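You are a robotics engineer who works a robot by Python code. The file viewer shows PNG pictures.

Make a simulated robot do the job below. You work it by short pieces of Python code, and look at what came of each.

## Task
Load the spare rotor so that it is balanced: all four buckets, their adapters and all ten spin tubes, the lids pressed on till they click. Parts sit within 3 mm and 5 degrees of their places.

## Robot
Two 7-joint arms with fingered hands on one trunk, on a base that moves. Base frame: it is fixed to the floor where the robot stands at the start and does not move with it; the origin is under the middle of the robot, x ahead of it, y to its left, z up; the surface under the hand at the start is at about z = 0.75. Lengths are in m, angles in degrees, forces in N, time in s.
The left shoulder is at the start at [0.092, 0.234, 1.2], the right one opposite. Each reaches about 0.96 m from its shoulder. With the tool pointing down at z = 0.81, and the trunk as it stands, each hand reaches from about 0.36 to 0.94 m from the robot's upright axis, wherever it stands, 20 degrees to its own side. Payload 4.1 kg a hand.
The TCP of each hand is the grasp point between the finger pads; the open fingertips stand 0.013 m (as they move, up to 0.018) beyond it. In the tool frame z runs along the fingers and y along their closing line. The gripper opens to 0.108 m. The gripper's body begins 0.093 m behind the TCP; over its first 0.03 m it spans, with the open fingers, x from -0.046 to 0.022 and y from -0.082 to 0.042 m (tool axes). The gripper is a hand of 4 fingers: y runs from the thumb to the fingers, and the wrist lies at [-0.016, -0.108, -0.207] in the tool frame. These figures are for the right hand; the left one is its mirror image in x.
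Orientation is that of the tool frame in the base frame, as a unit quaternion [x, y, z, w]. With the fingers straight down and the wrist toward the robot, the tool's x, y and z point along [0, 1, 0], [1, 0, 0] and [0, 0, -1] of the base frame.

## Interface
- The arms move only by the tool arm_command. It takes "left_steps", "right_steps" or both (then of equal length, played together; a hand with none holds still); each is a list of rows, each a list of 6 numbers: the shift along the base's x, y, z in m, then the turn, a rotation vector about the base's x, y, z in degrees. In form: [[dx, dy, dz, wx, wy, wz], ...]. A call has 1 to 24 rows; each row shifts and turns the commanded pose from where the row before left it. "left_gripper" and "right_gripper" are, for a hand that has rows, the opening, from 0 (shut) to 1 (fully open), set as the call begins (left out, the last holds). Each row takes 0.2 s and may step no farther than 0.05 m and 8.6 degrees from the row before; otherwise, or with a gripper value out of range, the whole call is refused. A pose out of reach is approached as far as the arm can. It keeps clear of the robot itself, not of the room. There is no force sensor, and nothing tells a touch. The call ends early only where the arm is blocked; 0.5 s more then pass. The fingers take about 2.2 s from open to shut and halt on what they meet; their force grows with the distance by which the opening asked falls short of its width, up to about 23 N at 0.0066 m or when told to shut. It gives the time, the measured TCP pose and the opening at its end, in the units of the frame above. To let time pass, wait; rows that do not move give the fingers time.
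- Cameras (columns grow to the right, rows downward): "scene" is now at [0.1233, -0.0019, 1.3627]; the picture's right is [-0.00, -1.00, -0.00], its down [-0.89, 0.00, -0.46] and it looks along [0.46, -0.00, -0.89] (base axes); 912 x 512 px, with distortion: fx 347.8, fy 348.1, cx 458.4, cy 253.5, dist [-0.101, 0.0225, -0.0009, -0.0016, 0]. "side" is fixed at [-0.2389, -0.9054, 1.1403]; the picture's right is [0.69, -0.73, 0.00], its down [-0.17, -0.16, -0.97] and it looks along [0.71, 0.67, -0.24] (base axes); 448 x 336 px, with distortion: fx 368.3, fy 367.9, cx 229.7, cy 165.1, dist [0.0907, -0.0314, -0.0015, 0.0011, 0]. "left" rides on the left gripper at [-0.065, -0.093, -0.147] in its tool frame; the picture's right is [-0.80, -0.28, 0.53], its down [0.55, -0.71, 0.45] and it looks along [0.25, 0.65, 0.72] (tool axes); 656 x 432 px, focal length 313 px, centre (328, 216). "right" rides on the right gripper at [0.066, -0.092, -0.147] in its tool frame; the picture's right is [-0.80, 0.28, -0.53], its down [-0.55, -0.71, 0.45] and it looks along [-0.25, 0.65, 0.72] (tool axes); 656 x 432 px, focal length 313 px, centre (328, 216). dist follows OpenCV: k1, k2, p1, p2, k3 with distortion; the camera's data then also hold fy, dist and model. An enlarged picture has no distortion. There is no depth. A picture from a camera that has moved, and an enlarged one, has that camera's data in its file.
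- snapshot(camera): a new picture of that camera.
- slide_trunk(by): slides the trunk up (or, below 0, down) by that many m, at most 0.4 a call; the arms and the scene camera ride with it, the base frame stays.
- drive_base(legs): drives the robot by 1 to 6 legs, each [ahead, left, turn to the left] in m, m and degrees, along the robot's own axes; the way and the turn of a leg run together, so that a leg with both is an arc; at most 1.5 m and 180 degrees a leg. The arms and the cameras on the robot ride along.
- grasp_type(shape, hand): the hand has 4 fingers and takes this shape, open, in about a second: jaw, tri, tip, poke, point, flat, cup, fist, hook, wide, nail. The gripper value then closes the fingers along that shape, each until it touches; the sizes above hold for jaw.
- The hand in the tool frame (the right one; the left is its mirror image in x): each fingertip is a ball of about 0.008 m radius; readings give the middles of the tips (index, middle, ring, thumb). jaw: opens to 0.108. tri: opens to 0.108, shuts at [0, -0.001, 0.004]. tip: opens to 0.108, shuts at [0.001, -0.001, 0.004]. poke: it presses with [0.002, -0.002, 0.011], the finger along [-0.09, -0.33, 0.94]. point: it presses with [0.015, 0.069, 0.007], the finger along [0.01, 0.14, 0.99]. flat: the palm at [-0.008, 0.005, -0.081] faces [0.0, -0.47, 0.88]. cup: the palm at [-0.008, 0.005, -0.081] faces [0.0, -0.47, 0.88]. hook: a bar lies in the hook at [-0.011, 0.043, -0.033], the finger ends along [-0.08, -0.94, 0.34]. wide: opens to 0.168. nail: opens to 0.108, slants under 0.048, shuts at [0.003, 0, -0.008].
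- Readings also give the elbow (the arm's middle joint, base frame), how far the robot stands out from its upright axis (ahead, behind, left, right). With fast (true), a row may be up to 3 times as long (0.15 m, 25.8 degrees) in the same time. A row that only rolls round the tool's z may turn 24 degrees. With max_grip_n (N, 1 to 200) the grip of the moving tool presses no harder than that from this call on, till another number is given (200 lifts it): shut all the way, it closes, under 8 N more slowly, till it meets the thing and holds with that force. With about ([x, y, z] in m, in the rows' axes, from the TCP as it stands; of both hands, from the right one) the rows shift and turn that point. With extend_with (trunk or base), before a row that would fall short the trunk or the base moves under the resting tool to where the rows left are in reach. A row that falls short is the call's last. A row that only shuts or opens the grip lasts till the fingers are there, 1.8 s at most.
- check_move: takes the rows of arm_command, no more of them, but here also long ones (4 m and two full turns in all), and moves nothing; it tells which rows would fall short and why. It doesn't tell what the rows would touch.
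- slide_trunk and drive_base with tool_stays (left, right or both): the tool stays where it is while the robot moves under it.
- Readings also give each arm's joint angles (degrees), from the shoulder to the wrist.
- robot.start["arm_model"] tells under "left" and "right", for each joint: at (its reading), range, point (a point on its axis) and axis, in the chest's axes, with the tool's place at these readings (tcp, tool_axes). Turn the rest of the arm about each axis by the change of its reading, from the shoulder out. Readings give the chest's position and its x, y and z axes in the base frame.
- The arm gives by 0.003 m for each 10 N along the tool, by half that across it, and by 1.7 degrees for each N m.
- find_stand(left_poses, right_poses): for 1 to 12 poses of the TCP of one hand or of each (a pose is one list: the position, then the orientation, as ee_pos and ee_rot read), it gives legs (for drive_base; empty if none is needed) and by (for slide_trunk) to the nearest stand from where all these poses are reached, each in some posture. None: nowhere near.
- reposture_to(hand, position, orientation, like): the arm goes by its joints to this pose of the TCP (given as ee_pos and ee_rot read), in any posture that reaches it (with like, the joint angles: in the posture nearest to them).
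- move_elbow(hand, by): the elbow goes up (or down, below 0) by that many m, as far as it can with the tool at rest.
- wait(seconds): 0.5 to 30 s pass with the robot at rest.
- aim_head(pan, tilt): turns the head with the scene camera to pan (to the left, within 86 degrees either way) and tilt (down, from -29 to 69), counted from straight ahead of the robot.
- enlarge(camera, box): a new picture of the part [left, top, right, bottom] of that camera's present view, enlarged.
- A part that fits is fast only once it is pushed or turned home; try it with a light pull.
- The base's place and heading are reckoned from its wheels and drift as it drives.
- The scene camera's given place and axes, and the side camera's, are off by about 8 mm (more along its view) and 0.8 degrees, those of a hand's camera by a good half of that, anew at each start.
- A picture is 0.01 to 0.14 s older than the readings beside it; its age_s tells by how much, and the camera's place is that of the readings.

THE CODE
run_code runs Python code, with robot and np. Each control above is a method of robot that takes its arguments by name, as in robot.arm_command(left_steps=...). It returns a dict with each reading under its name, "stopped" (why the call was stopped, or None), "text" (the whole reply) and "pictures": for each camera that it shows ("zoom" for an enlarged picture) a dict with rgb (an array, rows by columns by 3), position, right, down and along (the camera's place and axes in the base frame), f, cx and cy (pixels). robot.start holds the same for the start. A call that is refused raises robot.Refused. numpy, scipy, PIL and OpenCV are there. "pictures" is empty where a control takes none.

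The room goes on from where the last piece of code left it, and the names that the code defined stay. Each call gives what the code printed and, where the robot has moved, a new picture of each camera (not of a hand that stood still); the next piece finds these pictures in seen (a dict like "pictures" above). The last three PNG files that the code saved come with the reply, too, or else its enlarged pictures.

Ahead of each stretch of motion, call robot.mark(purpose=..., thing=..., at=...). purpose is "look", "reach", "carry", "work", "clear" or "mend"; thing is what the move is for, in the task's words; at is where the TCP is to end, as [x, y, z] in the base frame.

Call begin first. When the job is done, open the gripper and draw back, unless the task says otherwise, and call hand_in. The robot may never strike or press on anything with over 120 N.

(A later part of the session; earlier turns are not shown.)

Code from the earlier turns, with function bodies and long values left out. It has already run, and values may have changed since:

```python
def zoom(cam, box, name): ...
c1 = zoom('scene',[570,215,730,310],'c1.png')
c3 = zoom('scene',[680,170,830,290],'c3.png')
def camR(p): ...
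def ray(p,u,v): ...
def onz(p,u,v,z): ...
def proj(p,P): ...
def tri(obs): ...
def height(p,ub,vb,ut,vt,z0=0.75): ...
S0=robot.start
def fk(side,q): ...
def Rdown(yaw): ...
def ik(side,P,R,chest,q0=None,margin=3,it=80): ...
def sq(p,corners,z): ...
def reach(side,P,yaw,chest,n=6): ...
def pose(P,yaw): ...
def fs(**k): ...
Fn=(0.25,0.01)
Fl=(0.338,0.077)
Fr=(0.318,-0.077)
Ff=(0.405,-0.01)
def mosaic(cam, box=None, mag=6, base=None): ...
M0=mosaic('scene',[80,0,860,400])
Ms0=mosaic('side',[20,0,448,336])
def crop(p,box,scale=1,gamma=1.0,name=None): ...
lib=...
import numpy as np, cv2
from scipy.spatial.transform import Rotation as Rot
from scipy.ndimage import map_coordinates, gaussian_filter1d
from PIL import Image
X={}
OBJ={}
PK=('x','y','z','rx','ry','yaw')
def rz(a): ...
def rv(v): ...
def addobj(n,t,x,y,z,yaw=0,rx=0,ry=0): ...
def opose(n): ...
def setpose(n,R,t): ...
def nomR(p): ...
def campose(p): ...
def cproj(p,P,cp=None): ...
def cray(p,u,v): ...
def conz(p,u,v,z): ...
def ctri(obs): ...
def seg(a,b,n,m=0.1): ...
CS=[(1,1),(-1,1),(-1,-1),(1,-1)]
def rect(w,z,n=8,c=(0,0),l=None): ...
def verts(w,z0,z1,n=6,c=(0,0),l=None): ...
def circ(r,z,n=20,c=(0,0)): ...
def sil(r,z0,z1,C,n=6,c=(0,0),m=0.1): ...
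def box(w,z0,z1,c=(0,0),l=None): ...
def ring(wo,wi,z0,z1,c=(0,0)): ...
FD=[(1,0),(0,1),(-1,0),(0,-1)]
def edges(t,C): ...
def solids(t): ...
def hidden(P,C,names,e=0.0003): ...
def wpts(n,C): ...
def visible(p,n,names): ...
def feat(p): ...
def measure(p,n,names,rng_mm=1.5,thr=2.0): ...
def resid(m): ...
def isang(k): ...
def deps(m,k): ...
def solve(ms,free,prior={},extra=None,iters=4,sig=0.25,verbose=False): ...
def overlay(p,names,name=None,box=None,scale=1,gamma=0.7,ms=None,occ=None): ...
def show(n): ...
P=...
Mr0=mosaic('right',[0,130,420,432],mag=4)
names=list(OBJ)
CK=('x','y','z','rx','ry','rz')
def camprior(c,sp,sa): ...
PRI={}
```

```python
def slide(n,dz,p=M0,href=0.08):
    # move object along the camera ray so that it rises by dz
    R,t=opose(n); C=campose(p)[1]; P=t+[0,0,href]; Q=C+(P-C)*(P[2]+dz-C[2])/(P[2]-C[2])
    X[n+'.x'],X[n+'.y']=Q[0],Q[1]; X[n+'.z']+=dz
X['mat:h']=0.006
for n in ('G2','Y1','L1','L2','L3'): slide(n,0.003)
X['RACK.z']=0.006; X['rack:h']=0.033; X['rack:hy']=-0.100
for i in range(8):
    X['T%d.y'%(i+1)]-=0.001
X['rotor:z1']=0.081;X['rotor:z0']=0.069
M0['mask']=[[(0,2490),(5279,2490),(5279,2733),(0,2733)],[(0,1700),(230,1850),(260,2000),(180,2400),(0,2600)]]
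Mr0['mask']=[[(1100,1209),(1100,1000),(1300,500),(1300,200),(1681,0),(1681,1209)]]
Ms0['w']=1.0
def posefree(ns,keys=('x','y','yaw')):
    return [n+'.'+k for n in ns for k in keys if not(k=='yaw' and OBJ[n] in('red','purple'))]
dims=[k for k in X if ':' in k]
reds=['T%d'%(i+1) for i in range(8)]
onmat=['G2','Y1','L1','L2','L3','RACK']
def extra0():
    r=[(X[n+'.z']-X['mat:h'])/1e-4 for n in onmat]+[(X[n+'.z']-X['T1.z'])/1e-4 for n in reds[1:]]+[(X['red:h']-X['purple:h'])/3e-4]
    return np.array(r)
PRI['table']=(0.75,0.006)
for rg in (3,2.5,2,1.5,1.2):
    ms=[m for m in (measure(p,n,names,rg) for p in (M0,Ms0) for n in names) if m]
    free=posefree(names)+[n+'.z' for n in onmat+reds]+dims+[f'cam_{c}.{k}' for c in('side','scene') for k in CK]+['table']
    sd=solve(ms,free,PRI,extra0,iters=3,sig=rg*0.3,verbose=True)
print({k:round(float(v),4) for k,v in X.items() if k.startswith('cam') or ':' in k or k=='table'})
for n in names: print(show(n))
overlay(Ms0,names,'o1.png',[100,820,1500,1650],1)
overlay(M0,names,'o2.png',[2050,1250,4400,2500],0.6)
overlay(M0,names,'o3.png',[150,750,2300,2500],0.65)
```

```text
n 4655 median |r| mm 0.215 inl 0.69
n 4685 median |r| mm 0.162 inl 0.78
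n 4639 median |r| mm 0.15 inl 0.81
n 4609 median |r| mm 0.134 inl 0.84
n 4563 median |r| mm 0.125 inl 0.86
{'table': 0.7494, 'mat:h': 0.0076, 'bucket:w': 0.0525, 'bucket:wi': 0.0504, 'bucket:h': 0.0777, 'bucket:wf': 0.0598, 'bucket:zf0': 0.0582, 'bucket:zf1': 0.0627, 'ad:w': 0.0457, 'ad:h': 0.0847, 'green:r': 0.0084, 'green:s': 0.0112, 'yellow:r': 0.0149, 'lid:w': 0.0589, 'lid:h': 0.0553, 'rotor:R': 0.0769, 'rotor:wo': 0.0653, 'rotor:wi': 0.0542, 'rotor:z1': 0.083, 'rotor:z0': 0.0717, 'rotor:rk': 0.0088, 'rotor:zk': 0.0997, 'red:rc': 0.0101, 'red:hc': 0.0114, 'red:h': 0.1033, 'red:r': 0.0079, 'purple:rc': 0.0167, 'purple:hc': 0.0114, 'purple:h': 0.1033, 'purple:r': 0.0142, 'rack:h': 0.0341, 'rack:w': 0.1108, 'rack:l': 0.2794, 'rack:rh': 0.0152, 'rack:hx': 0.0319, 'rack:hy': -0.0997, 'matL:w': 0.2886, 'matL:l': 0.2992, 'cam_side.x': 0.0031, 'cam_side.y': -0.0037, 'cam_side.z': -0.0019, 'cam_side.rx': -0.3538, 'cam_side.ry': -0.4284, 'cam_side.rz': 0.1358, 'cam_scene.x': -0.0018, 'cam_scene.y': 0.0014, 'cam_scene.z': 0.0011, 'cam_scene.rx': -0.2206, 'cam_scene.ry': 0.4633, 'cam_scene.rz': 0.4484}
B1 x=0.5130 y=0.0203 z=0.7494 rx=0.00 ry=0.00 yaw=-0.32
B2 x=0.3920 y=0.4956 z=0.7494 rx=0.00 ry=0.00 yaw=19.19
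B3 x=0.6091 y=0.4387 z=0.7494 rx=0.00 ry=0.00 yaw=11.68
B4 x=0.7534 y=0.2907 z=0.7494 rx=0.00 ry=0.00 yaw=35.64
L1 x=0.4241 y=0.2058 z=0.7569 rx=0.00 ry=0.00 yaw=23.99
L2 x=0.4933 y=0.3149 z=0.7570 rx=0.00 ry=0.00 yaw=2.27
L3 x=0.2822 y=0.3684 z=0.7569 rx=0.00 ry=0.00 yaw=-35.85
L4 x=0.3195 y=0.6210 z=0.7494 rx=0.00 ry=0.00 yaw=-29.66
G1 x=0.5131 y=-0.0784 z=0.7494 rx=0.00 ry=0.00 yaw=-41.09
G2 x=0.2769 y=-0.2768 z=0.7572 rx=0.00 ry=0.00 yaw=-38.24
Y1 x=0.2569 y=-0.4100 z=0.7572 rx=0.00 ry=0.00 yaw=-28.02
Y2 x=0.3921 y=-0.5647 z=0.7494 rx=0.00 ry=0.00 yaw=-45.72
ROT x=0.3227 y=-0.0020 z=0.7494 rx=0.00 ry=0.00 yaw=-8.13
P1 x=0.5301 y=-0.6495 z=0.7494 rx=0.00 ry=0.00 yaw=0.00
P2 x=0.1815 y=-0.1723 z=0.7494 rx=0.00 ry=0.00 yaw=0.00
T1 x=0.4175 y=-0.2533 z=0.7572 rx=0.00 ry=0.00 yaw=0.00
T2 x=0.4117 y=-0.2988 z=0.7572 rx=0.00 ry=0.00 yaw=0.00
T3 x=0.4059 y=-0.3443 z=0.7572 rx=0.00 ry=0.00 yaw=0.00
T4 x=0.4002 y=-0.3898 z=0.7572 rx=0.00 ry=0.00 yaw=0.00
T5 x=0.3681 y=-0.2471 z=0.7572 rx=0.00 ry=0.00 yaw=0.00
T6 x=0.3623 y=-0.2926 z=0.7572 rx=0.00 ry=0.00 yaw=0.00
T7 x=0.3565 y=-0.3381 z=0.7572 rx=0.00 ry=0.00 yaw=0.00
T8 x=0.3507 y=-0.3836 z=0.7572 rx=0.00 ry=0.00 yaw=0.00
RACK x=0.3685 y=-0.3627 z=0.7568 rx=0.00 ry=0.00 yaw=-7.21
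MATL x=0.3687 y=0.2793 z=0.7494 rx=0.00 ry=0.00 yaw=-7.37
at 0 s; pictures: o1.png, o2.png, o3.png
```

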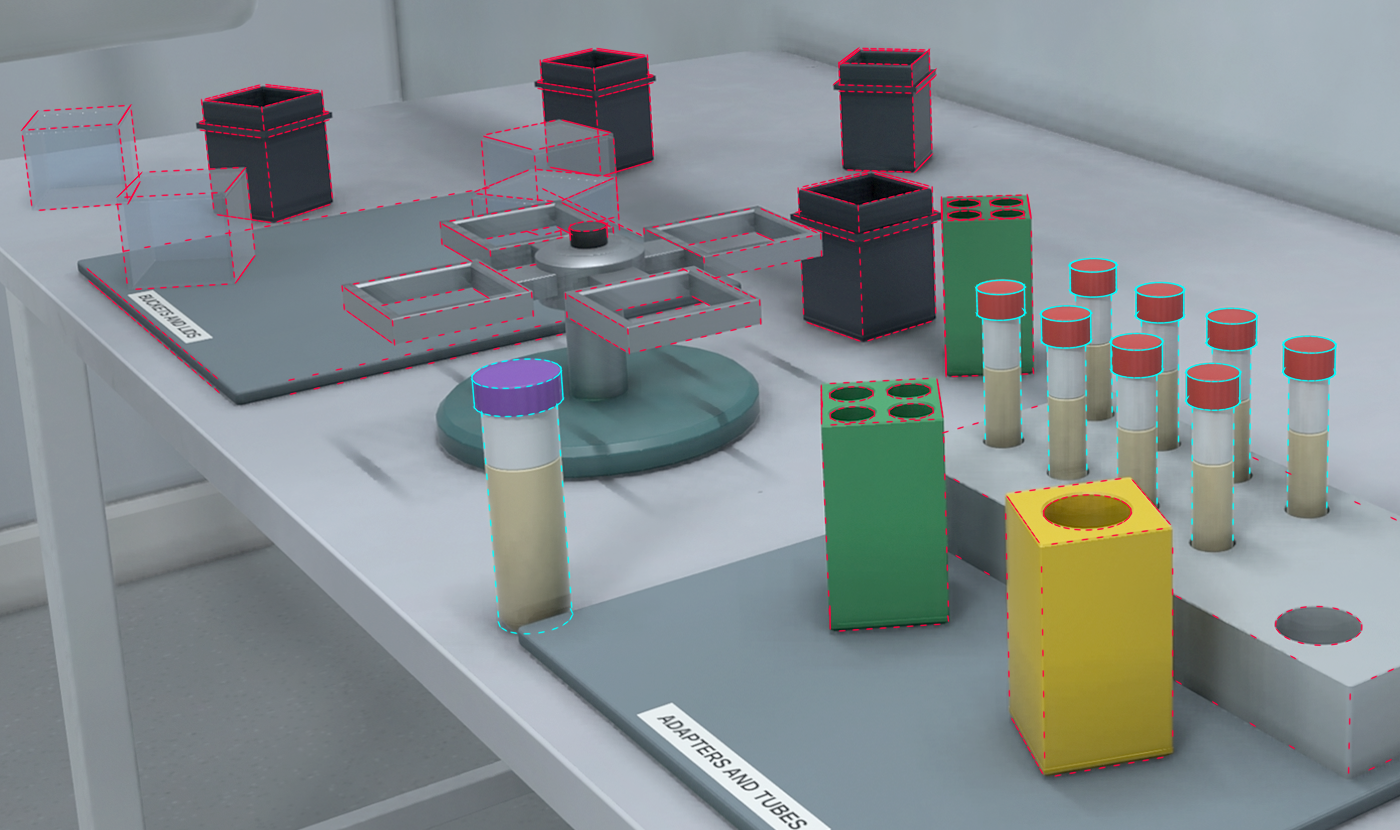

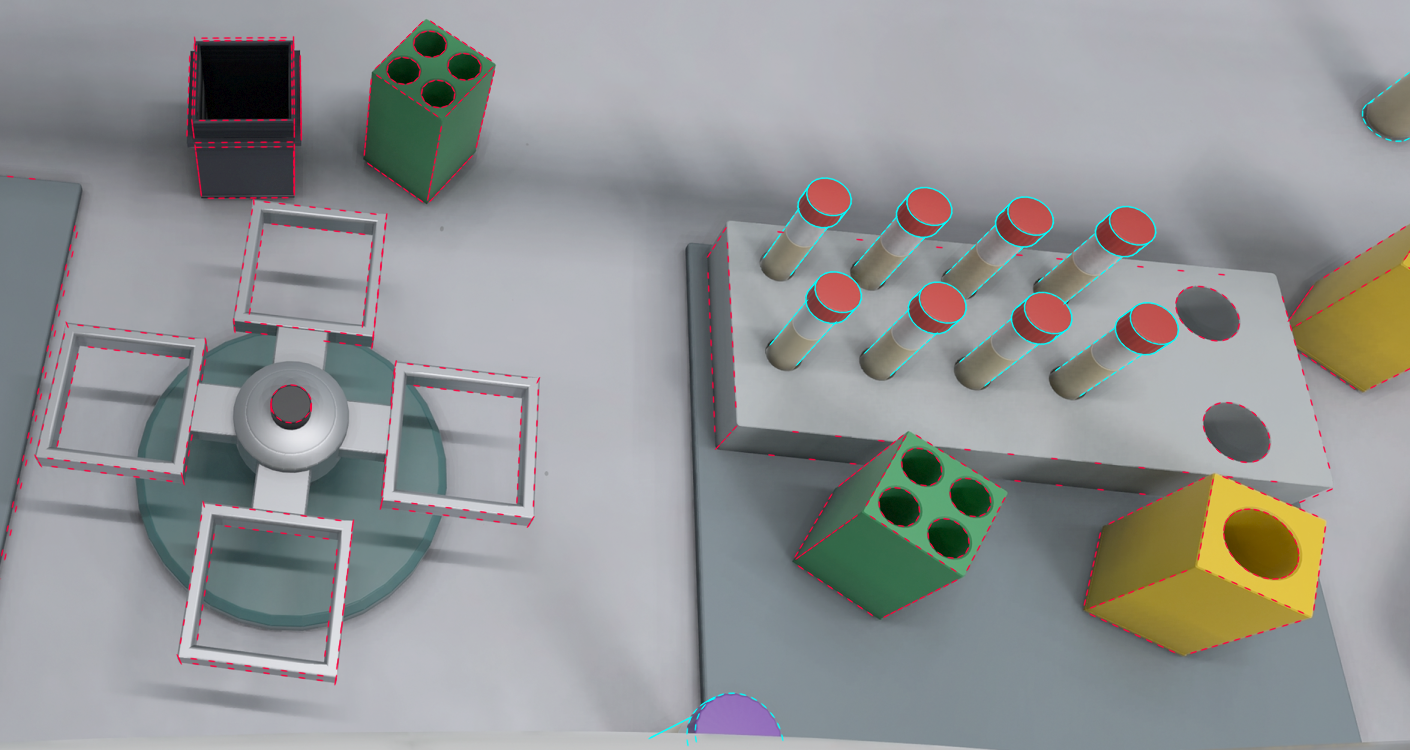

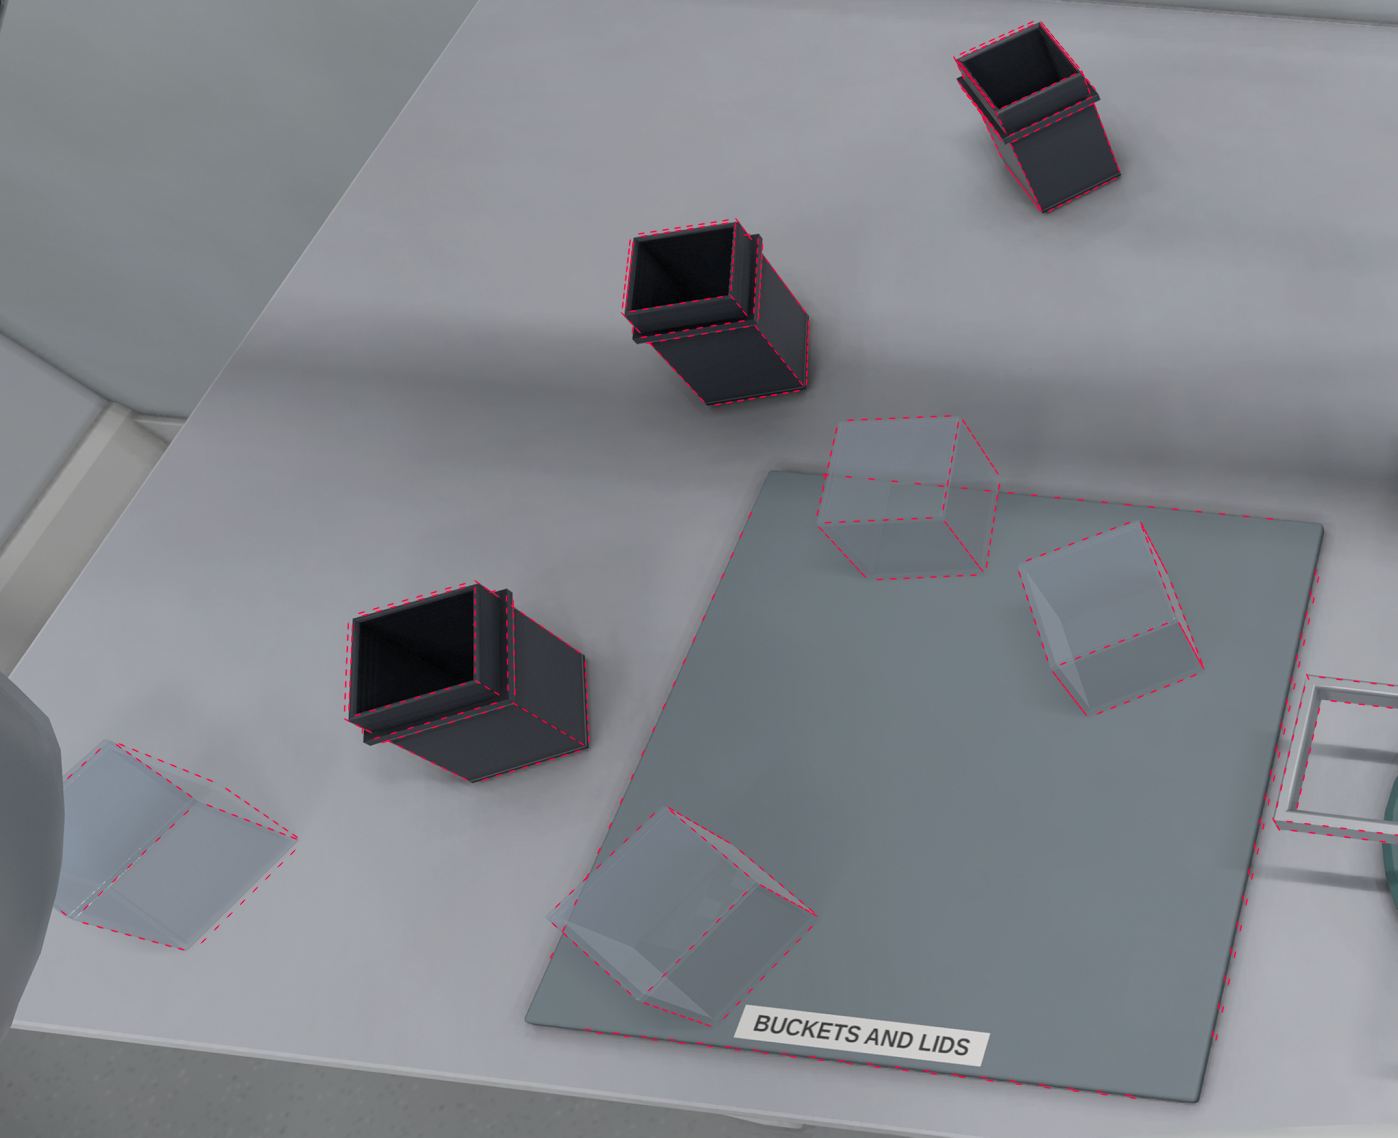

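```python
names=[n for n in OBJ if n!='MATL']
X['bucket:h']=0.0762; X['bucket:wi']=0.048; X['bucket:zf0']=0.058; X['bucket:zf1']=0.0615; X['rack:w']=0.114; X['RACK.x']+=0.0016; X['lid:w']=0.06
dims=[k for k in X if ':' in k and not k.startswith('matL')]
for rg in (3,2,1.5):
    ms=[m for m in (measure(Mr0,n,names,rg) for n in names) if m]
    solve(ms,[f'cam_right.{k}' for k in CK],PRI,sig=rg*0.4,verbose=True)
for rg in (1.2,1.0,1.0,0.8):
    ms=[m for m in (measure(p,n,names,rg) for p in (M0,Ms0,Mr0) for n in names) if m]
    free=posefree(names)+[n+'.z' for n in onmat+reds]+dims+[f'cam_{c}.{k}' for c in('side','scene','right') for k in CK]+['table']
    sd=solve(ms,free,PRI,extra0,iters=3,sig=rg*0.3,verbose=True)
print({k:round(float(v),4) for k,v in X.items() if k.startswith('cam') or ':' in k or k=='table'})
def tips(r,side):
    R=Rot.from_quat(r[side+'_ee_rot']).as_matrix(); return np.array(r[side+'_fingertips'])@R.T+np.array(r[side+'_ee_pos'])
def tipview(p,r,side,scale=2,pad=70):
    T=tips(r,side); uv=cproj(p,T); x0,y0=(uv.min(0)-pad).astype(int); x1,y1=(uv.max(0)+pad).astype(int); x0=max(0,x0);y0=max(0,y0)
    q=crop(p,[x0,y0,x1,y1],scale,0.7); im=q['rgb'].copy(); C=campose(p)[1]
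    for t in T:
        d=(t-C)/np.linalg.norm(t-C); a=np.cross(d,[0.3,0.5,0.8]); a/=np.linalg.norm(a); b=np.cross(d,a)
        an=np.linspace(0,2*np.pi,24,endpoint=False)[:,None]
        for u in cproj(q,t+0.008*(np.cos(an)*a+np.sin(an)*b)): cv2.circle(im,(int(round(u[0])),int(round(u[1]))),1,(255,0,0),-1)
    return im
def hcat(ims):
    H=max(i.shape[0] for i in ims); return np.hstack([np.pad(i,((0,H-i.shape[0]),(0,6),(0,0))) for i in ims])
def vcat(ims):
    W=max(i.shape[1] for i in ims); return np.vstack([np.pad(i,((0,6),(0,W-i.shape[1]),(0,0))) for i in ims])
Image.fromarray(hcat([tipview(Ms0,S0,'left',2),tipview(Ms0,S0,'right',2)])).save('o1.png')
Image.fromarray(hcat([tipview(M0,S0,'left',1.5,90),tipview(M0,S0,'right',1.3,110)])).save('o2.png')
Image.fromarray(tipview(Mr0,S0,'right',1,110)).save('o3.png')
```

```text
n 90 median |r| mm 0.798 inl 0.32
n 103 median |r| mm 0.506 inl 0.4
n 148 median |r| mm 0.226 inl 0.64
n 4605 median |r| mm 0.126 inl 0.87
n 4627 median |r| mm 0.118 inl 0.88
n 4631 median |r| mm 0.114 inl 0.89
n 4625 median |r| mm 0.107 inl 0.9
{'table': 0.746, 'mat:h': 0.0078, 'bucket:w': 0.0527, 'bucket:wi': 0.0472, 'bucket:h': 0.0764, 'bucket:wf': 0.0597, 'bucket:zf0': 0.0584, 'bucket:zf1': 0.0628, 'ad:w': 0.0458, 'ad:h': 0.0849, 'green:r': 0.0084, 'green:s': 0.0113, 'yellow:r': 0.0149, 'lid:w': 0.0591, 'lid:h': 0.0551, 'rotor:R': 0.0771, 'rotor:wo': 0.0655, 'rotor:wi': 0.0544, 'rotor:z1': 0.0832, 'rotor:z0': 0.0719, 'rotor:rk': 0.0088, 'rotor:zk': 0.1, 'red:rc': 0.0101, 'red:hc': 0.0114, 'red:h': 0.1037, 'red:r': 0.0079, 'purple:rc': 0.0167, 'purple:hc': 0.0115, 'purple:h': 0.1037, 'purple:r': 0.0142, 'rack:h': 0.034, 'rack:w': 0.115, 'rack:l': 0.2801, 'rack:rh': 0.0152, 'rack:hx': 0.0301, 'rack:hy': -0.1, 'matL:w': 0.2886, 'matL:l': 0.2992, 'cam_side.x':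 0.0083, 'cam_side.y': -0.0012, 'cam_side.z': -0.0054, 'cam_side.rx': -0.3828, 'cam_side.ry': -0.5099, 'cam_side.rz': 0.1113, 'cam_scene.x': 0.0016, 'cam_scene.y': 0.0021, 'cam_scene.z': 0.0027, 'cam_scene.rx': -0.1672, 'cam_scene.ry': 0.4041, 'cam_scene.rz': 0.3641, 'cam_right.x': -0.0006, 'cam_right.y': -0.0015, 'cam_right.z': -0.0016, 'cam_right.rx': 0.0415, 'cam_right.ry': 0.0267, 'cam_right.rz': 0.3704}
at 0 s; pictures: o1.png, o2.png, o3.png
```

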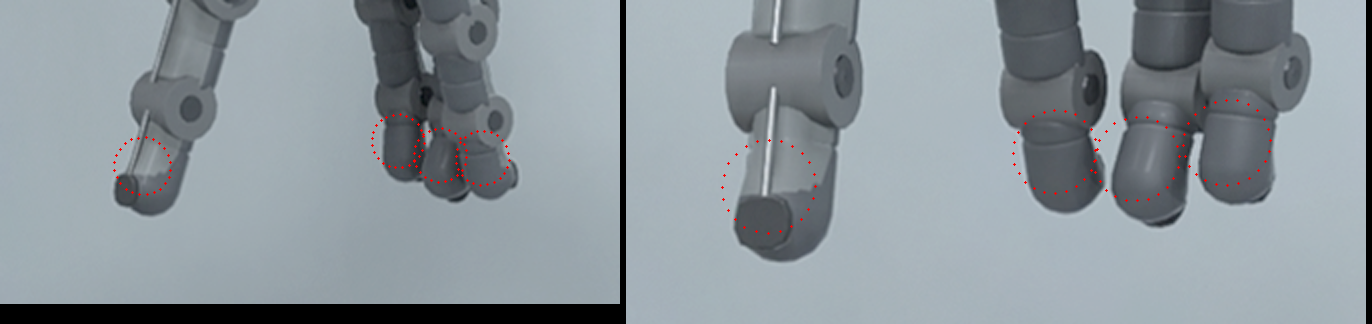

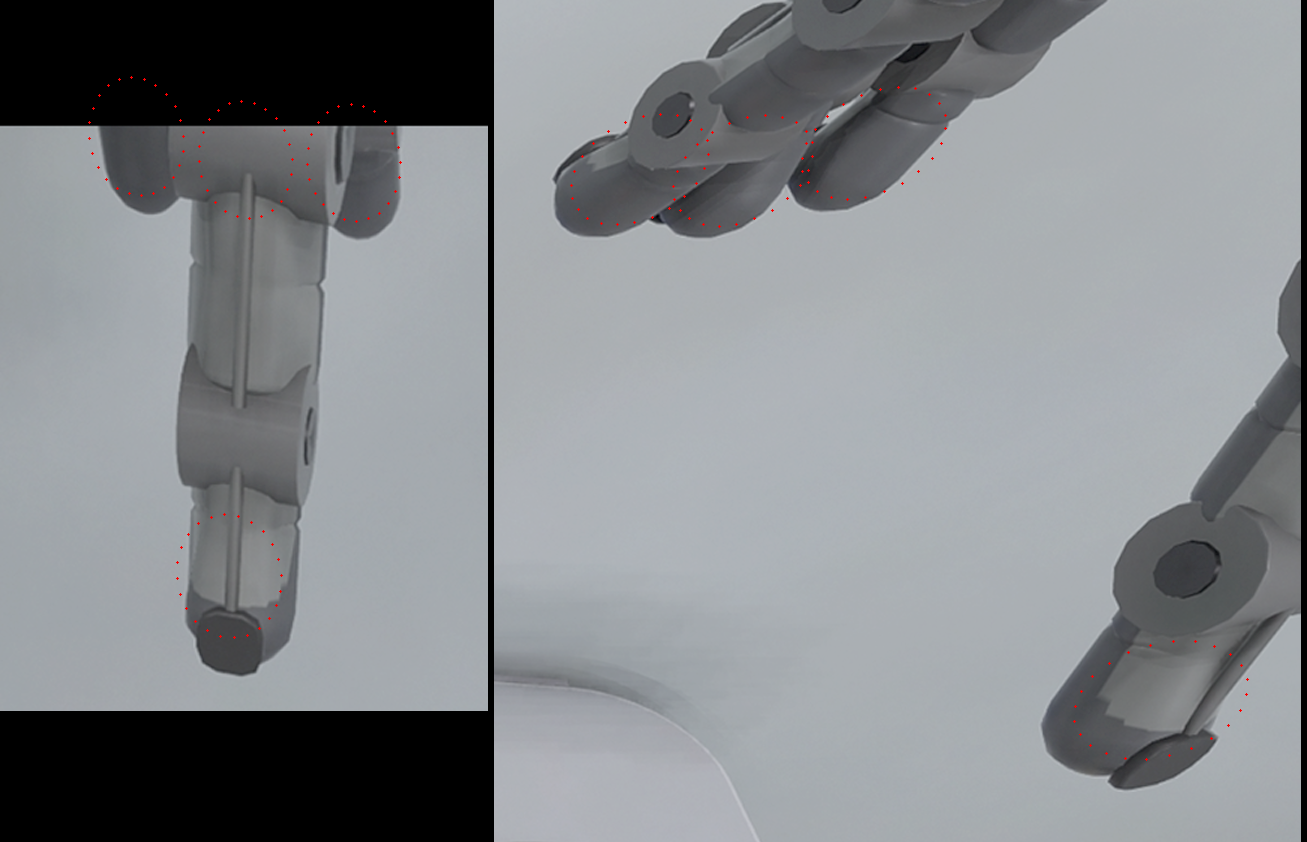

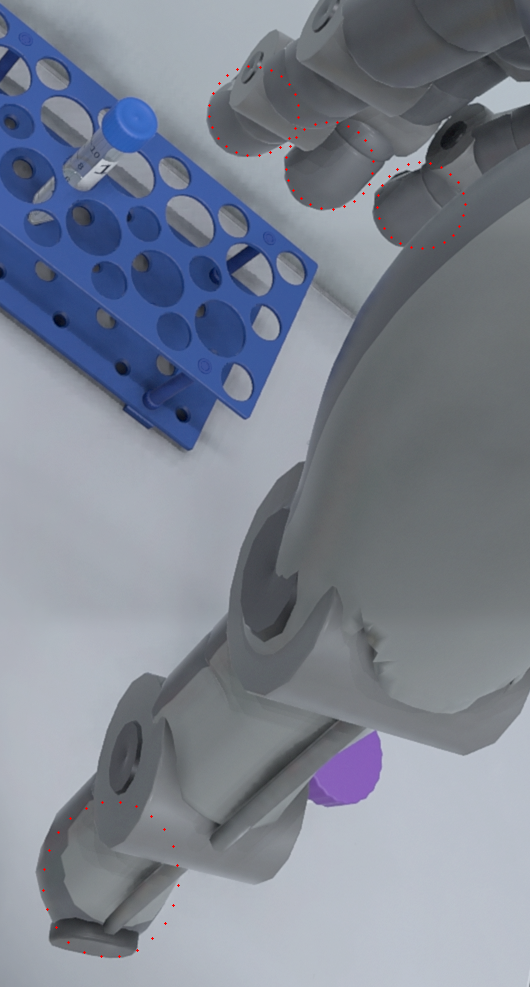

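```python
TIPOBS=[]   # (view, 3D point, pixel, sigma_mm, which axes)
def tipoff(p,r,side,i,du_mm,dv_mm,sg=0.8,ax=(1,1)):
    T=tips(r,side)[i]; R,t=campose(p); z=(T-t)@R[:,2]
    TIPOBS.append((p,T,cproj(p,T)[0]+np.array([du_mm,dv_mm])*1e-3*p['f']/z,sg*1e-3*p['f']/z,np.array(ax)))
for i in (0,1,2):
    tipoff(Ms0,S0,'left',i,1.6,3.5,1.0); tipoff(Ms0,S0,'right',i,2.0,3.3,1.0); tipoff(Mr0,S0,'right',i,0,0,0.8)
tipoff(M0,S0,'left',0,1.0,0,0.8,(1,0)); tipoff(M0,S0,'left',2,2.4,0,0.8,(1,0)); tipoff(M0,S0,'left',3,1.9,0,0.8,(1,0))
def extra1():
    return np.concatenate([extra0()]+[(cproj(p,T)[0]-q)/s*ax for p,T,q,s,ax in TIPOBS])
for rg in (1.0,0.8):
    ms=[m for m in (measure(p,n,names,rg) for p in (M0,Ms0,Mr0) for n in names) if m]
    for m in ms: m['k']=0.2
    sd=solve(ms,free,PRI,extra1,iters=3,sig=rg*0.3,verbose=True)
print({k:round(float(v),4) for k,v in X.items() if k.startswith('cam') or ':' in k or k=='table'})
print(extra1()[len(extra0()):].round(1))
for n in names: print(show(n))

mot = r'''
ST={}; CMD={}
def upd(r):
    for k,v in r.items():
        if k not in('pictures','text'): ST[k]=v
def meas(side): return np.array(ST[side+'_ee_pos'],float),Rot.from_quat(ST[side+'_ee_rot']).as_matrix()
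def yawof(R): return float(np.degrees(np.arctan2(R[1,1],R[0,1])))
def curve(pts,blend):
    pts=[np.array(p,float) for p in pts]; out=[pts[0]]
    for i in range(1,len(pts)-1):
        a,b,c=pts[i-1],pts[i],pts[i+1]; la,lc=np.linalg.norm(b-a),np.linalg.norm(c-b); bl=blend[i-1] if hasattr(blend,'__len__') else blend
        ba,bc=(bl if hasattr(bl,'__len__') else (bl,bl))
        s=b+(a-b)/la*min(ba,la*(0.999 if i==1 else 0.499)); e=b+(c-b)/lc*min(bc,lc*(0.999 if i==len(pts)-2 else 0.499))
        out+=list(np.linspace(out[-1],s,12)[1:])
        for t in np.linspace(0,1,24)[1:]: out.append((1-t)**2*s+2*t*(1-t)*b+t*t*e)
    out+=list(np.linspace(out[-1],pts[-1],12)[1:])
    out=np.array(out); L=np.r_[0,np.cumsum(np.linalg.norm(np.diff(out,axis=0),axis=1))]
    s=np.linspace(0,L[-1],400); return np.stack([np.interp(s,L,out[:,k]) for k in range(3)],1),s
def plan(side,pts,R1=None,blend=0.05,rot=(0.0,1.0),v=0.22,w=38,acc=0.45,vstart=None,vend=None,start=None,n=None):
    """rows through the points pts; the turn runs over the fraction rot of the way (or over metres from both ends if given as ('m',a,b))"""
    p0,R0=start or CMD[side]; R1=R0 if R1 is None else R1
    P,s=curve([p0]+list(pts),blend); Lt=max(s[-1],1e-6); rvv=Rot.from_matrix(R1@R0.T).as_rotvec(); ang=np.degrees(np.linalg.norm(rvv))
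    if rot[0]=='m': rot=(rot[1]/Lt,1-rot[2]/Lt)
    fr=np.linspace(0,1,400); u=np.clip((fr-rot[0])/(rot[1]-rot[0]),0,1); u=0.6*u+0.4*u*u*(3-2*u)
    ds=np.maximum(np.full(399,Lt/399),np.diff(u)*ang/w*v); S=np.r_[0,np.cumsum(ds)]; Sm=(S[1:]+S[:-1])/2; sm=(s[1:]+s[:-1])/2
    vel=np.minimum(v,np.minimum(np.sqrt(2*acc*Sm),np.sqrt(2*acc*(S[-1]-Sm))))
    if vstart: vel=np.minimum(vel,np.sqrt(vstart[0]**2+2*acc*np.maximum(0,sm-vstart[1])))
    if vend: vel=np.minimum(vel,np.sqrt(vend[0]**2+2*acc*np.maximum(0,Lt-sm-vend[1])))
    T=np.r_[0,np.cumsum(ds/np.maximum(vel,1e-4))]; N=n or max(1,int(np.ceil(T[-1]/0.2))); ts=np.linspace(0,T[-1],N+1)
    Q=np.stack([np.interp(ts,T,P[:,k]) for k in range(3)],1); U=np.interp(ts,T,u)
    return np.hstack([np.diff(Q,axis=0),np.degrees(np.diff(U)[:,None]*rvv)])
def apply(pose,rows):
    p,R=pose
    for r in rows: p=p+r[:3]; R=rv(r[3:])@R
    return p,R
def status(side):
    p,R=meas(side); pc,Rc=CMD[side]
    print(side,'t',ST['time_s'],'pos',p,'yaw %.1f'%yawof(R),'err mm',((p-pc)*1e3).round(1),'deg',np.degrees(Rot.from_matrix(R@Rc.T).as_rotvec()).round(2),'open',ST[side+'_opening'],'q',ST[side+'_joint angles'],'elbow',ST[side+'_elbow'],'chest',ST['chest position'])
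def go(rows,grip=None,quiet=False,**kw):
    """rows: {side: rows}; grip: {side: opening 0..1}"""
    N=max(len(r) for r in rows.values()); rows={s:np.vstack([r,np.zeros((N-len(r),6))]) for s,r in rows.items()}
    k=int(np.ceil(N/24)); cuts=np.linspace(0,N,k+1).round().astype(int)
    for a,b in zip(cuts[:-1],cuts[1:]):
        args={s+'_steps':r[a:b].tolist() for s,r in rows.items()}
        if grip and a==0: args.update({s+'_gripper':float(g) for s,g in grip.items()})
        r=robot.arm_command(**args,**kw); upd(r)
        for s in rows: CMD[s]=apply(CMD[s],rows[s][a:b])
        if r['stopped']:
            print('STOPPED',r['stopped']); print(r['text'])
            for s in rows: status(s); CMD[s]=meas(s)
            raise RuntimeError('stopped')
    if not quiet:
        for s in rows: status(s)
    return r
def chk(rows):
    N=max(len(r) for r in rows.values()); out={}
    for s,r in rows.items():
        r=np.vstack([r,np.zeros((N-len(r),6))])
        if N>24:
            idx=np.linspace(0,N,25).round().astype(int); rr=[]
            for a,b in zip(idx[:-1],idx[1:]):
                p,R=apply((np.zeros(3),np.eye(3)),r[a:b]); rr.append(np.r_[p,np.degrees(Rot.from_matrix(R).as_rotvec())])
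            r=np.array(rr)
        out[s+'_steps']=r.tolist()
    res=robot.check_move(**out); return res['text']
def via(side,poses,start=None):
    p,R=start or CMD[side]; rows=[]
    for P,Q in poses:
        Q=Rdown(Q) if np.isscalar(Q) else Q
        rows.append(np.r_[np.array(P)-p,np.degrees(Rot.from_matrix(Q@R.T).as_rotvec())]); p,R=np.array(P,float),Q
    return np.array(rows)
'''
open('mot.py','w').write(mot); exec(mot)
upd(S0)
for s in('left','right'): CMD[s]=meas(s)
b=opose('B4')[1]
print(chk({'left':via('left',[((b[0],b[1],0.90),35.6),((b[0],b[1],0.8245),35.6),((b[0],b[1],0.95),35.6)])}))
for back in (0.15,0.2):
    o=np.array([back,0,0])
    for yw in (-8,-98):
        print(back,yw,chk({'left':via('left',[((b[0],b[1],0.95),35.6)]+[(o+[*F,z],yw) for F in (Ff,Fr,Fn,Fl) for z in (0.96,0.85,0.96)])}))
```

```text
n 4635 median |r| mm 0.113 inl 0.89
n 4628 median |r| mm 0.11 inl 0.9
{'table': 0.7489, 'mat:h': 0.0079, 'bucket:w': 0.0527, 'bucket:wi': 0.0472, 'bucket:h': 0.0764, 'bucket:wf': 0.0598, 'bucket:zf0': 0.0584, 'bucket:zf1': 0.0629, 'ad:w': 0.0459, 'ad:h': 0.085, 'green:r': 0.0084, 'green:s': 0.0113, 'yellow:r': 0.0149, 'lid:w': 0.0592, 'lid:h': 0.0551, 'rotor:R': 0.0771, 'rotor:wo': 0.0655, 'rotor:wi': 0.0544, 'rotor:z1': 0.0833, 'rotor:z0': 0.072, 'rotor:rk': 0.0088, 'rotor:zk': 0.1001, 'red:rc': 0.0101, 'red:hc': 0.0114, 'red:h': 0.1038, 'red:r': 0.0079, 'purple:rc': 0.0167, 'purple:hc': 0.0115, 'purple:h': 0.1038, 'purple:r': 0.0142, 'rack:h': 0.0338, 'rack:w': 0.1151, 'rack:l': 0.2803, 'rack:rh': 0.0152, 'rack:hx': 0.0301, 'rack:hy': -0.1001, 'matL:w': 0.2886, 'matL:l': 0.2992, 'cam_side.x': 0.0042, 'cam_side.y': -0.004, 'cam_side.z': -0.0073, 'cam_side.rx': -0.3793, 'cam_side.ry': -0.4112, 'cam_side.rz': 0.1332, 'cam_scene.x': -0.0005, 'cam_scene.y':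 0.0023, 'cam_scene.z': -0.0011, 'cam_scene.rx': -0.1542, 'cam_scene.ry': 0.4466, 'cam_scene.rz': 0.4511, 'cam_right.x': -0.0009, 'cam_right.y': -0.002, 'cam_right.z': -0.0053, 'cam_right.rx': -0.0194, 'cam_right.ry': 0.0448, 'cam_right.rz': 0.4488}
[ 0.2 -0.3  0.1 -0.2  0.1  0.5  0.2 -0.3  0.  -0.2 -0.2  0.2  0.2 -0.3  0.  -0.2 -0.5  0.1  0.5  0.  -0.9  0.  -0.2  0. ]
B1 x=0.5131 y=0.0194 z=0.7489 rx=0.00 ry=0.00 yaw=-0.34
B2 x=0.3916 y=0.4962 z=0.7489 rx=0.00 ry=0.00 yaw=19.29
B3 x=0.6098 y=0.4395 z=0.7489 rx=0.00 ry=0.00 yaw=11.71
B4 x=0.7549 y=0.2911 z=0.7489 rx=0.00 ry=0.00 yaw=35.67
L1 x=0.4240 y=0.2056 z=0.7568 rx=0.00 ry=0.00 yaw=24.03
L2 x=0.4936 y=0.3152 z=0.7569 rx=0.00 ry=0.00 yaw=2.20
L3 x=0.2815 y=0.3688 z=0.7568 rx=0.00 ry=0.00 yaw=-35.85
L4 x=0.3192 y=0.6229 z=0.7489 rx=0.00 ry=0.00 yaw=-29.72
G1 x=0.5133 y=-0.0797 z=0.7489 rx=0.00 ry=0.00 yaw=-41.16
G2 x=0.2762 y=-0.2787 z=0.7569 rx=0.00 ry=0.00 yaw=-38.32
Y1 x=0.2562 y=-0.4123 z=0.7569 rx=0.00 ry=0.00 yaw=-27.97
Y2 x=0.3919 y=-0.5678 z=0.7489 rx=0.00 ry=0.00 yaw=-45.65
ROT x=0.3222 y=-0.0030 z=0.7489 rx=0.00 ry=0.00 yaw=-8.12
P1 x=0.5304 y=-0.6530 z=0.7489 rx=0.00 ry=0.00 yaw=0.00
P2 x=0.1804 y=-0.1738 z=0.7489 rx=0.00 ry=0.00 yaw=0.00
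T1 x=0.4173 y=-0.2552 z=0.7568 rx=0.00 ry=0.00 yaw=0.00
T2 x=0.4115 y=-0.3009 z=0.7568 rx=0.00 ry=0.00 yaw=0.00
T3 x=0.4057 y=-0.3465 z=0.7568 rx=0.00 ry=0.00 yaw=0.00
T4 x=0.3999 y=-0.3922 z=0.7568 rx=0.00 ry=0.00 yaw=0.00
T5 x=0.3677 y=-0.2490 z=0.7568 rx=0.00 ry=0.00 yaw=0.00
T6 x=0.3619 y=-0.2946 z=0.7568 rx=0.00 ry=0.00 yaw=0.00
T7 x=0.3561 y=-0.3403 z=0.7568 rx=0.00 ry=0.00 yaw=0.00
T8 x=0.3502 y=-0.3860 z=0.7568 rx=0.00 ry=0.00 yaw=0.00
RACK x=0.3700 y=-0.3652 z=0.7568 rx=0.00 ry=0.00 yaw=-7.22
every row is in reach
left fingertips at the last pose, as now bent (base frame): [[0.809, 0.321, 0.946], [0.799, 0.337, 0.946], [0.788, 0.352, 0.95], [0.701, 0.263, 0.948]]
0.15 -8 left hand would fall short: row 8, 9, 10, 11 (row 8: joint 4, 6 at its end (1 is at the shoulder); short by 0.048 m and 0.0 degrees; another posture of the arm reaches the last pose; with extend_with the robot looks for a place from which the rows are in reach)
left fingertips at the last pose, as now bent (base frame): [[0.547, 0.061, 0.956], [0.55, 0.08, 0.956], [0.553, 0.098, 0.96], [0.428, 0.094, 0.958]]
0.15 -98 every row is in reach
left fingertips at the last pose, as now bent (base frame): [[0.47, 0.019, 0.956], [0.489, 0.016, 0.956], [0.507, 0.013, 0.96], [0.503, 0.138, 0.958]]
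0.2 -8 every row is in reach
left fingertips at the last pose, as now bent (base frame): [[0.597, 0.061, 0.956], [0.6, 0.08, 0.956], [0.603, 0.098, 0.96], [0.478, 0.094, 0.958]]
0.2 -98 every row is in reach
left fingertips at the last pose, as now bent (base frame): [[0.52, 0.019, 0.956], [0.539, 0.016, 0.956], [0.557, 0.013, 0.96], [0.553, 0.138, 0.958]]
at 0 s; pictures: scene, side
```

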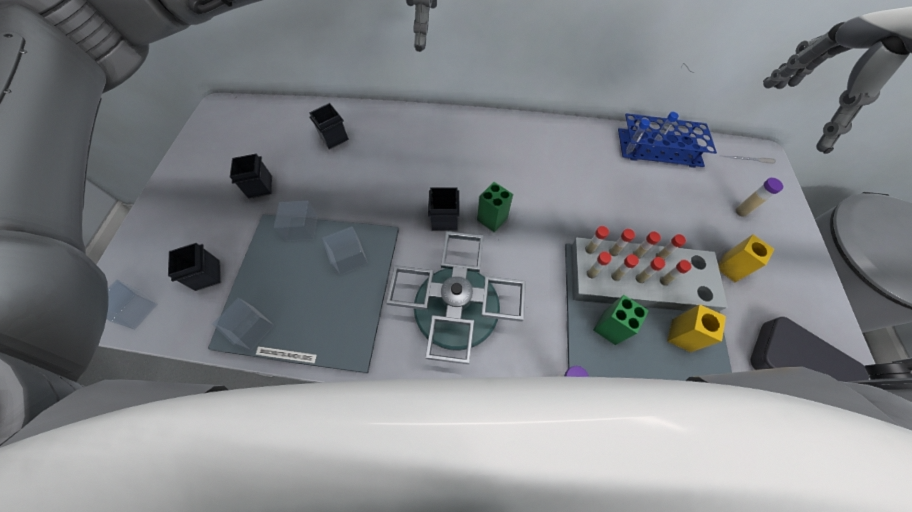

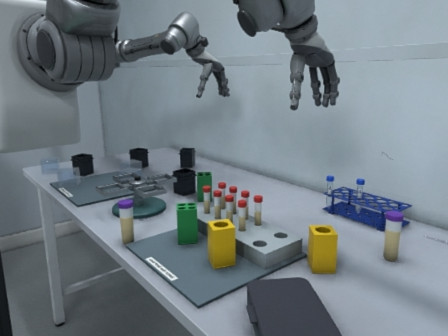

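```python
def c1line(side,poses): return chk({side:via(side,poses)}).split('\n')[0]
for back in (0.2,):
    o=np.array([back,0,0])
    def pk(n,yw,z): 
        t=opose(n)[1]; return [(o+[t[0],t[1],h],yw) for h in (z+0.1,z,z+0.13)]
    home=[(o+[*Fl,0.96],-8)]
    for n,yw in [('B3',11.7),('B2',19.3),('B1',0),('L1',24),('L2',2),('L3',-36),('L4',-30),('L4',60)]:
        print(n,yw,c1line('left',home+pk(n,yw,0.824 if n[0]=='B' else 0.80)+home))
    home=[(o+[*Fr,0.97],-8)]
    for n,yw in [('G1',-41),('G1',49),('G2',-38),('G2',52),('Y1',-28),('Y1',62),('Y2',-45.6),('Y2',44.4),('P1',-30),('P1',0),('P2',0),('P2',45),('P2',82),('T4',-8),('T5',-8),('T5',37)]:
        print(n,yw,c1line('right',pk(n,yw,0.835)+home))
    for yw in (-53,-8,37,82):
        print(yw,c1line('right',[(o+[*F,z],yw) for F in (Fr,Ff,Fl,Fn) for z in (0.99,0.86,0.99)]))
```

```text
B3 11.7 every row is in reach
B2 19.3 every row is in reach
B1 0 every row is in reach
L1 24 every row is in reach
L2 2 every row is in reach
L3 -36 every row is in reach
L4 -30 every row is in reach
L4 60 every row is in reach
G1 -41 right hand would fall short: row 1, 3, 4 (row 1: the arm would meet the other arm; short by 0.008 m and 1.0 degrees; another posture of the arm reaches the last pose; with extend_with the robot looks for a place from which the rows are in reach)
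G1 49 every row is in reach
G2 -38 right hand would fall short: row 1, 2, 3, 4 (row 1: joint 2, 4 at its end (1 is at the shoulder); short by 0.102 m and 16.0 degrees; another posture of the arm reaches the last pose; with extend_with the robot looks for a place from which the rows are in reach)
G2 52 every row is in reach
Y1 -28 right hand would fall short: row 4 (row 4: joint 2, 4 at its end (1 is at the shoulder); short by 0.305 m and 18.0 degrees; another posture of the arm reaches the last pose; with extend_with the robot looks for a place from which the rows are in reach)
Y1 62 right hand would fall short: row 4 (row 4: joint 1, 2 at its end (1 is at the shoulder); short by 0.094 m and 20.0 degrees; another posture of the arm reaches the last pose; with extend_with the robot looks for a place from which the rows are in reach)
Y2 -45.6 every row is in reach
Y2 44.4 every row is in reach
P1 -30 every row is in reach
P1 0 every row is in reach
P2 0 right hand would fall short: row 1, 2, 3, 4 (row 1: joint 2, 4 at its end (1 is at the shoulder); short by 0.205 m and 0.0 degrees; another posture of the arm reaches the last pose; with extend_with the robot looks for a place from which the rows are in reach)
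P2 45 right hand would fall short: row 1, 2, 3, 4 (row 1: joint 2, 4 at its end (1 is at the shoulder); short by 0.013 m and 1.0 degrees; another posture of the arm reaches the last pose; with extend_with the robot looks for a place from which the rows are in reach)
P2 82 right hand would fall short: row 2, 3, 4 (row 2: joint 1 at its end (1 is at the shoulder); short by 0.069 m and 0.0 degrees; another posture of the arm reaches the last pose; with extend_with the robot looks for a place from which the rows are in reach)
T4 -8 every row is in reach
T5 -8 every row is in reach
T5 37 every row is in reach
-53 right hand would fall short: row 1, 2, 3, 4, 5, 6, 7, 8, 9, 10, 11, 12 (row 1: joint 1, 2, 4 at its end (1 is at the shoulder); short by 0.151 m and 20.0 degrees; another posture of the arm reaches the last pose; with extend_with the robot looks for a place from which the rows are in reach)
-8 right hand would fall short: row 1, 2, 3, 4, 5, 6, 7, 8, 9, 10, 11, 12 (row 1: joint 1, 2, 4 at its end (1 is at the shoulder); short by 0.104 m and 2.0 degrees; another posture of the arm reaches the last pose; with extend_with the robot looks for a place from which the rows are in reach)
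37 right hand would fall short: row 1, 2, 3, 4, 5, 6, 7, 8, 9, 10, 11, 12 (row 1: joint 1, 2 at its end (1 is at the shoulder); short by 0.054 m and 5.0 degrees; another posture of the arm reaches the last pose; with extend_with the robot looks for a place from which the rows are in reach)
82 right hand would fall short: row 7, 9 (row 7: the arm would meet the other arm; short by 0.051 m and 0.0 degrees; another posture of the arm reaches the last pose; with extend_with the robot looks for a place from which the rows are in reach)
at 0 s; pictures: scene, side
```

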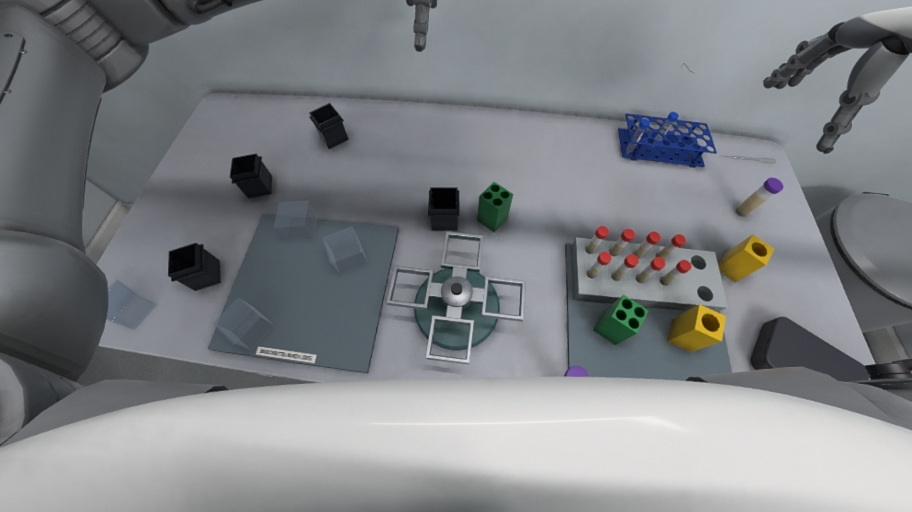

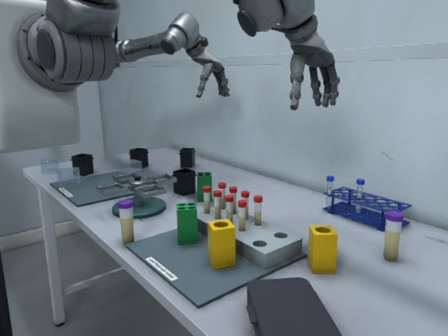

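```python
b=opose('B4')[1]
robot.mark(purpose='reach',thing='bucket (far left)',at=[float(b[0]),float(b[1]),0.824])
r=robot.grasp_type(shape='tri',hand='left'); upd(r); print(r['left_fingertips'],r['left_opening'],r['left_ee_pos'])
rows=plan('left',[(b[0],b[1],0.95),(b[0],b[1],0.865)],Rdown(35.7),blend=[(0.15,0.07)],rot=(0,0.85))
print(len(rows),chk({'left':rows}))
r=go({'left':rows},{'left':0.072/0.108}); print(r['text'])
```

```text
[[-0.01, 0.0618, 0.0042], [0.0097, 0.0619, 0.004], [0.027, -0.0084, -0.0577], [0.0074, -0.0606, 0.0019]] 0.1055 [0.6727, 0.0382, 1.0712]
11 every row is in reach
left fingertips at the last pose, as now bent (base frame): [[0.81, 0.32, 0.861], [0.799, 0.337, 0.861], [0.732, 0.31, 0.923], [0.701, 0.263, 0.863]]
left t 4.2 pos [0.7552 0.2924 0.8642] yaw 35.7 err mm [ 0.3  1.3 -0.8] deg [ 0.1  -0.05  0.04] open 0.0731 q [61.6, 50.5, -70.8, 91.8, 39.0, -80.9, 95.7] elbow [0.3904, 0.4572, 1.1024] chest [0.0043, -0.0003, 1.1807]
time_s: 4.2
left_ee_pos: [0.7552, 0.2924, 0.8642]
left_ee_rot: [0.456, 0.89, 0.001, 0.0]
left_opening: 0.0731
left_shape: tri
left_fingertips: [[-0.0087, 0.0437, 0.0047], [0.0097, 0.0437, 0.0036], [0.0274, -0.0082, -0.0592], [0.005, -0.0435, 0.0024]]
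left_joint angles: [61.6, 50.5, -70.8, 91.8, 39.0, -80.9, 95.7]
left_elbow: [0.3904, 0.4572, 1.1024]
right_ee_pos: [0.4754, -0.4631, 1.0788]
right_ee_rot: [0.706, 0.708, -0.001, -0.002]
right_opening: 0.1076
right_shape: jaw
right_fingertips: [[0.0083, 0.0615, 0.0036], [-0.0095, 0.0617, 0.0041], [-0.0279, 0.0627, 0.0001], [-0.0075, -0.0603, 0.0018]]
right_joint angles: [2.2, 146.9, -31.7, 135.3, 67.8, -5.2, 68.6]
right_elbow: [0.0899, -0.4636, 1.493]
left joints allow a turn about the tool's z of: [130.0, -90.0]
trunk travel left (down, up): [-0.688, 0.252]
robot x, y, heading: [0.0026, -0.0004, 0.1]
stands out: [0.817, 0.289, 0.528, 0.542]
chest position: [0.0043, -0.0003, 1.1807]
chest axes: [[1.0, 0.0, -0.0035], [0.0, 1.0, 0.0005], [0.0035, -0.0005, 1.0]]
head pan, tilt: [-0.3, 62.5]
at 4 s; pictures: scene, left, side
```

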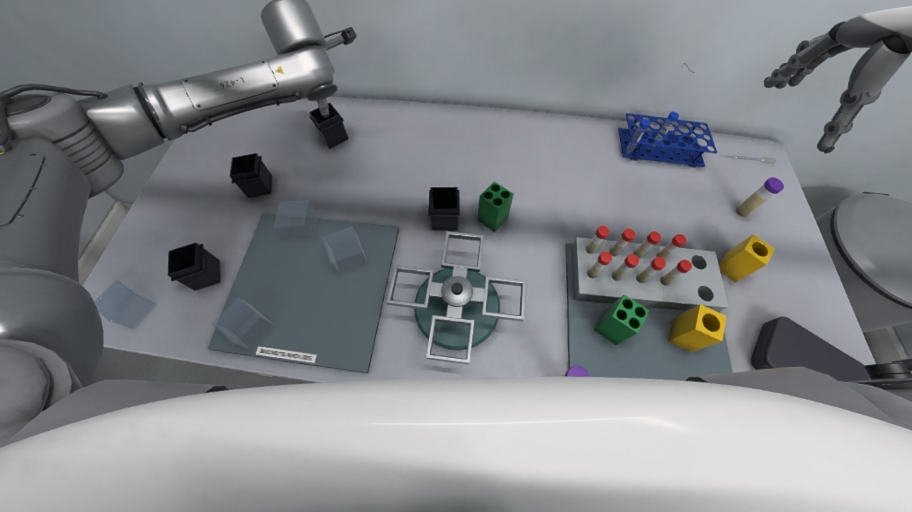

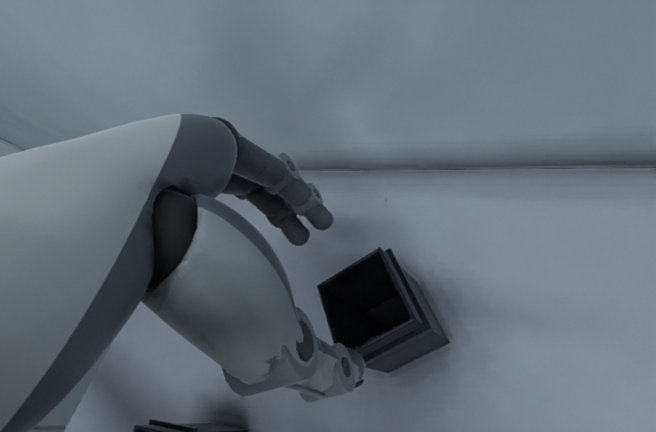

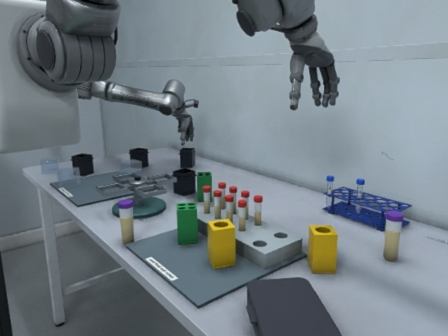

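```python
BASE={}
def base(cam):
    BASE[cam]=robot.snapshot(camera=cam)['pictures'][cam]; return BASE[cam]
def look(cam,pts,pad=0.01,fresh=True):
    """one enlarged picture that holds the 3D points"""
    b=base(cam) if fresh or cam not in BASE else BASE[cam]; H,W=b['rgb'].shape[:2]
    q=dict(b); q['cam']=cam; q.pop('_R',None)
    if cam=='side' and 'sideb.x' in X: q['base']='sideb'
    R,t=campose(q); q2=dict(b); q2.update(position=t,right=R[:,0],down=R[:,1],along=R[:,2])
    pts=np.array(pts,float); uv=proj(q2,pts); m=pad*b['f']/np.mean((pts-t)@R[:,2])
    lo=uv.min(0)-m; hi=uv.max(0)+m; c=(lo+hi)/2; s=min(1,max((hi-lo)[0]/W,(hi-lo)[1]/H,1/6.)); half=np.array([W,H])*s/2
    c=np.clip(c,half,np.array([W,H])-half)
    z=robot.enlarge(camera=cam,box=[int(round(v)) for v in (*(c-half),*(c+half))])['pictures']['zoom']
    z=dict(z); z['cam']=cam; z['cx']-=0.5; z['cy']-=0.5; z['position']=np.array(z['position'])
    if 'base' in q: z['base']='sideb'
    z['st']=dict(ST)
    return z
def corners(n,w=None,h=None):
    t=OBJ[n]; R,p=opose(n)
    w=w or {'bucket':.06,'green':.046,'yellow':.046,'lid':.06,'red':.02,'purple':.034,'rotor':.2}[t]; h=h or {'bucket':.077,'green':.085,'yellow':.085,'lid':.055,'red':.104,'purple':.104,'rotor':.09}[t]
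    return np.array([(a*w/2,b*w/2,z) for a,b in CS for z in (0,h)])@R.T+p
vl=look('left',np.vstack([corners('B4'),tips(ST,'left')[[0,1,3]]]),0.012)
vs=look('side',np.vstack([corners('B4'),tips(ST,'left')[[0,1,3]]]),0.012)
vc=look('scene',corners('B4'),0.02)
print(vl['f'],vl['position'],vc['position'],vc['along'],vc['right'])
p,R=meas('left'); print('cam in tool',(vl['position']-p)@R, R.T@nomR(vl))
Image.fromarray(hcat([overlay(vl,['B4'],scale=2,gamma=0.55)])).save('o1.png')
Image.fromarray(hcat([tipview(vl,ST,'left',2,50)])).save('o2.png')
Image.fromarray(hcat([overlay(vs,['B4'],scale=1.5),tipview(vs,ST,'left',3,30),overlay(vc,['B4'],box=[250,0,660,514])])).save('o3.png')
```

```text
727.5 [0.7187 0.1865 1.0121] [ 0.1233 -0.001   1.3618] [ 0.458  -0.0017 -0.8889] [-0.0047 -1.     -0.0005]
cam in tool [-0.0645 -0.0912 -0.1481] [[-0.7975  0.5495  0.2491]
 [-0.283  -0.7053  0.6499]
 [ 0.5328  0.4478  0.718 ]]
at 4 s; pictures: o1.png, o2.png, o3.png
```

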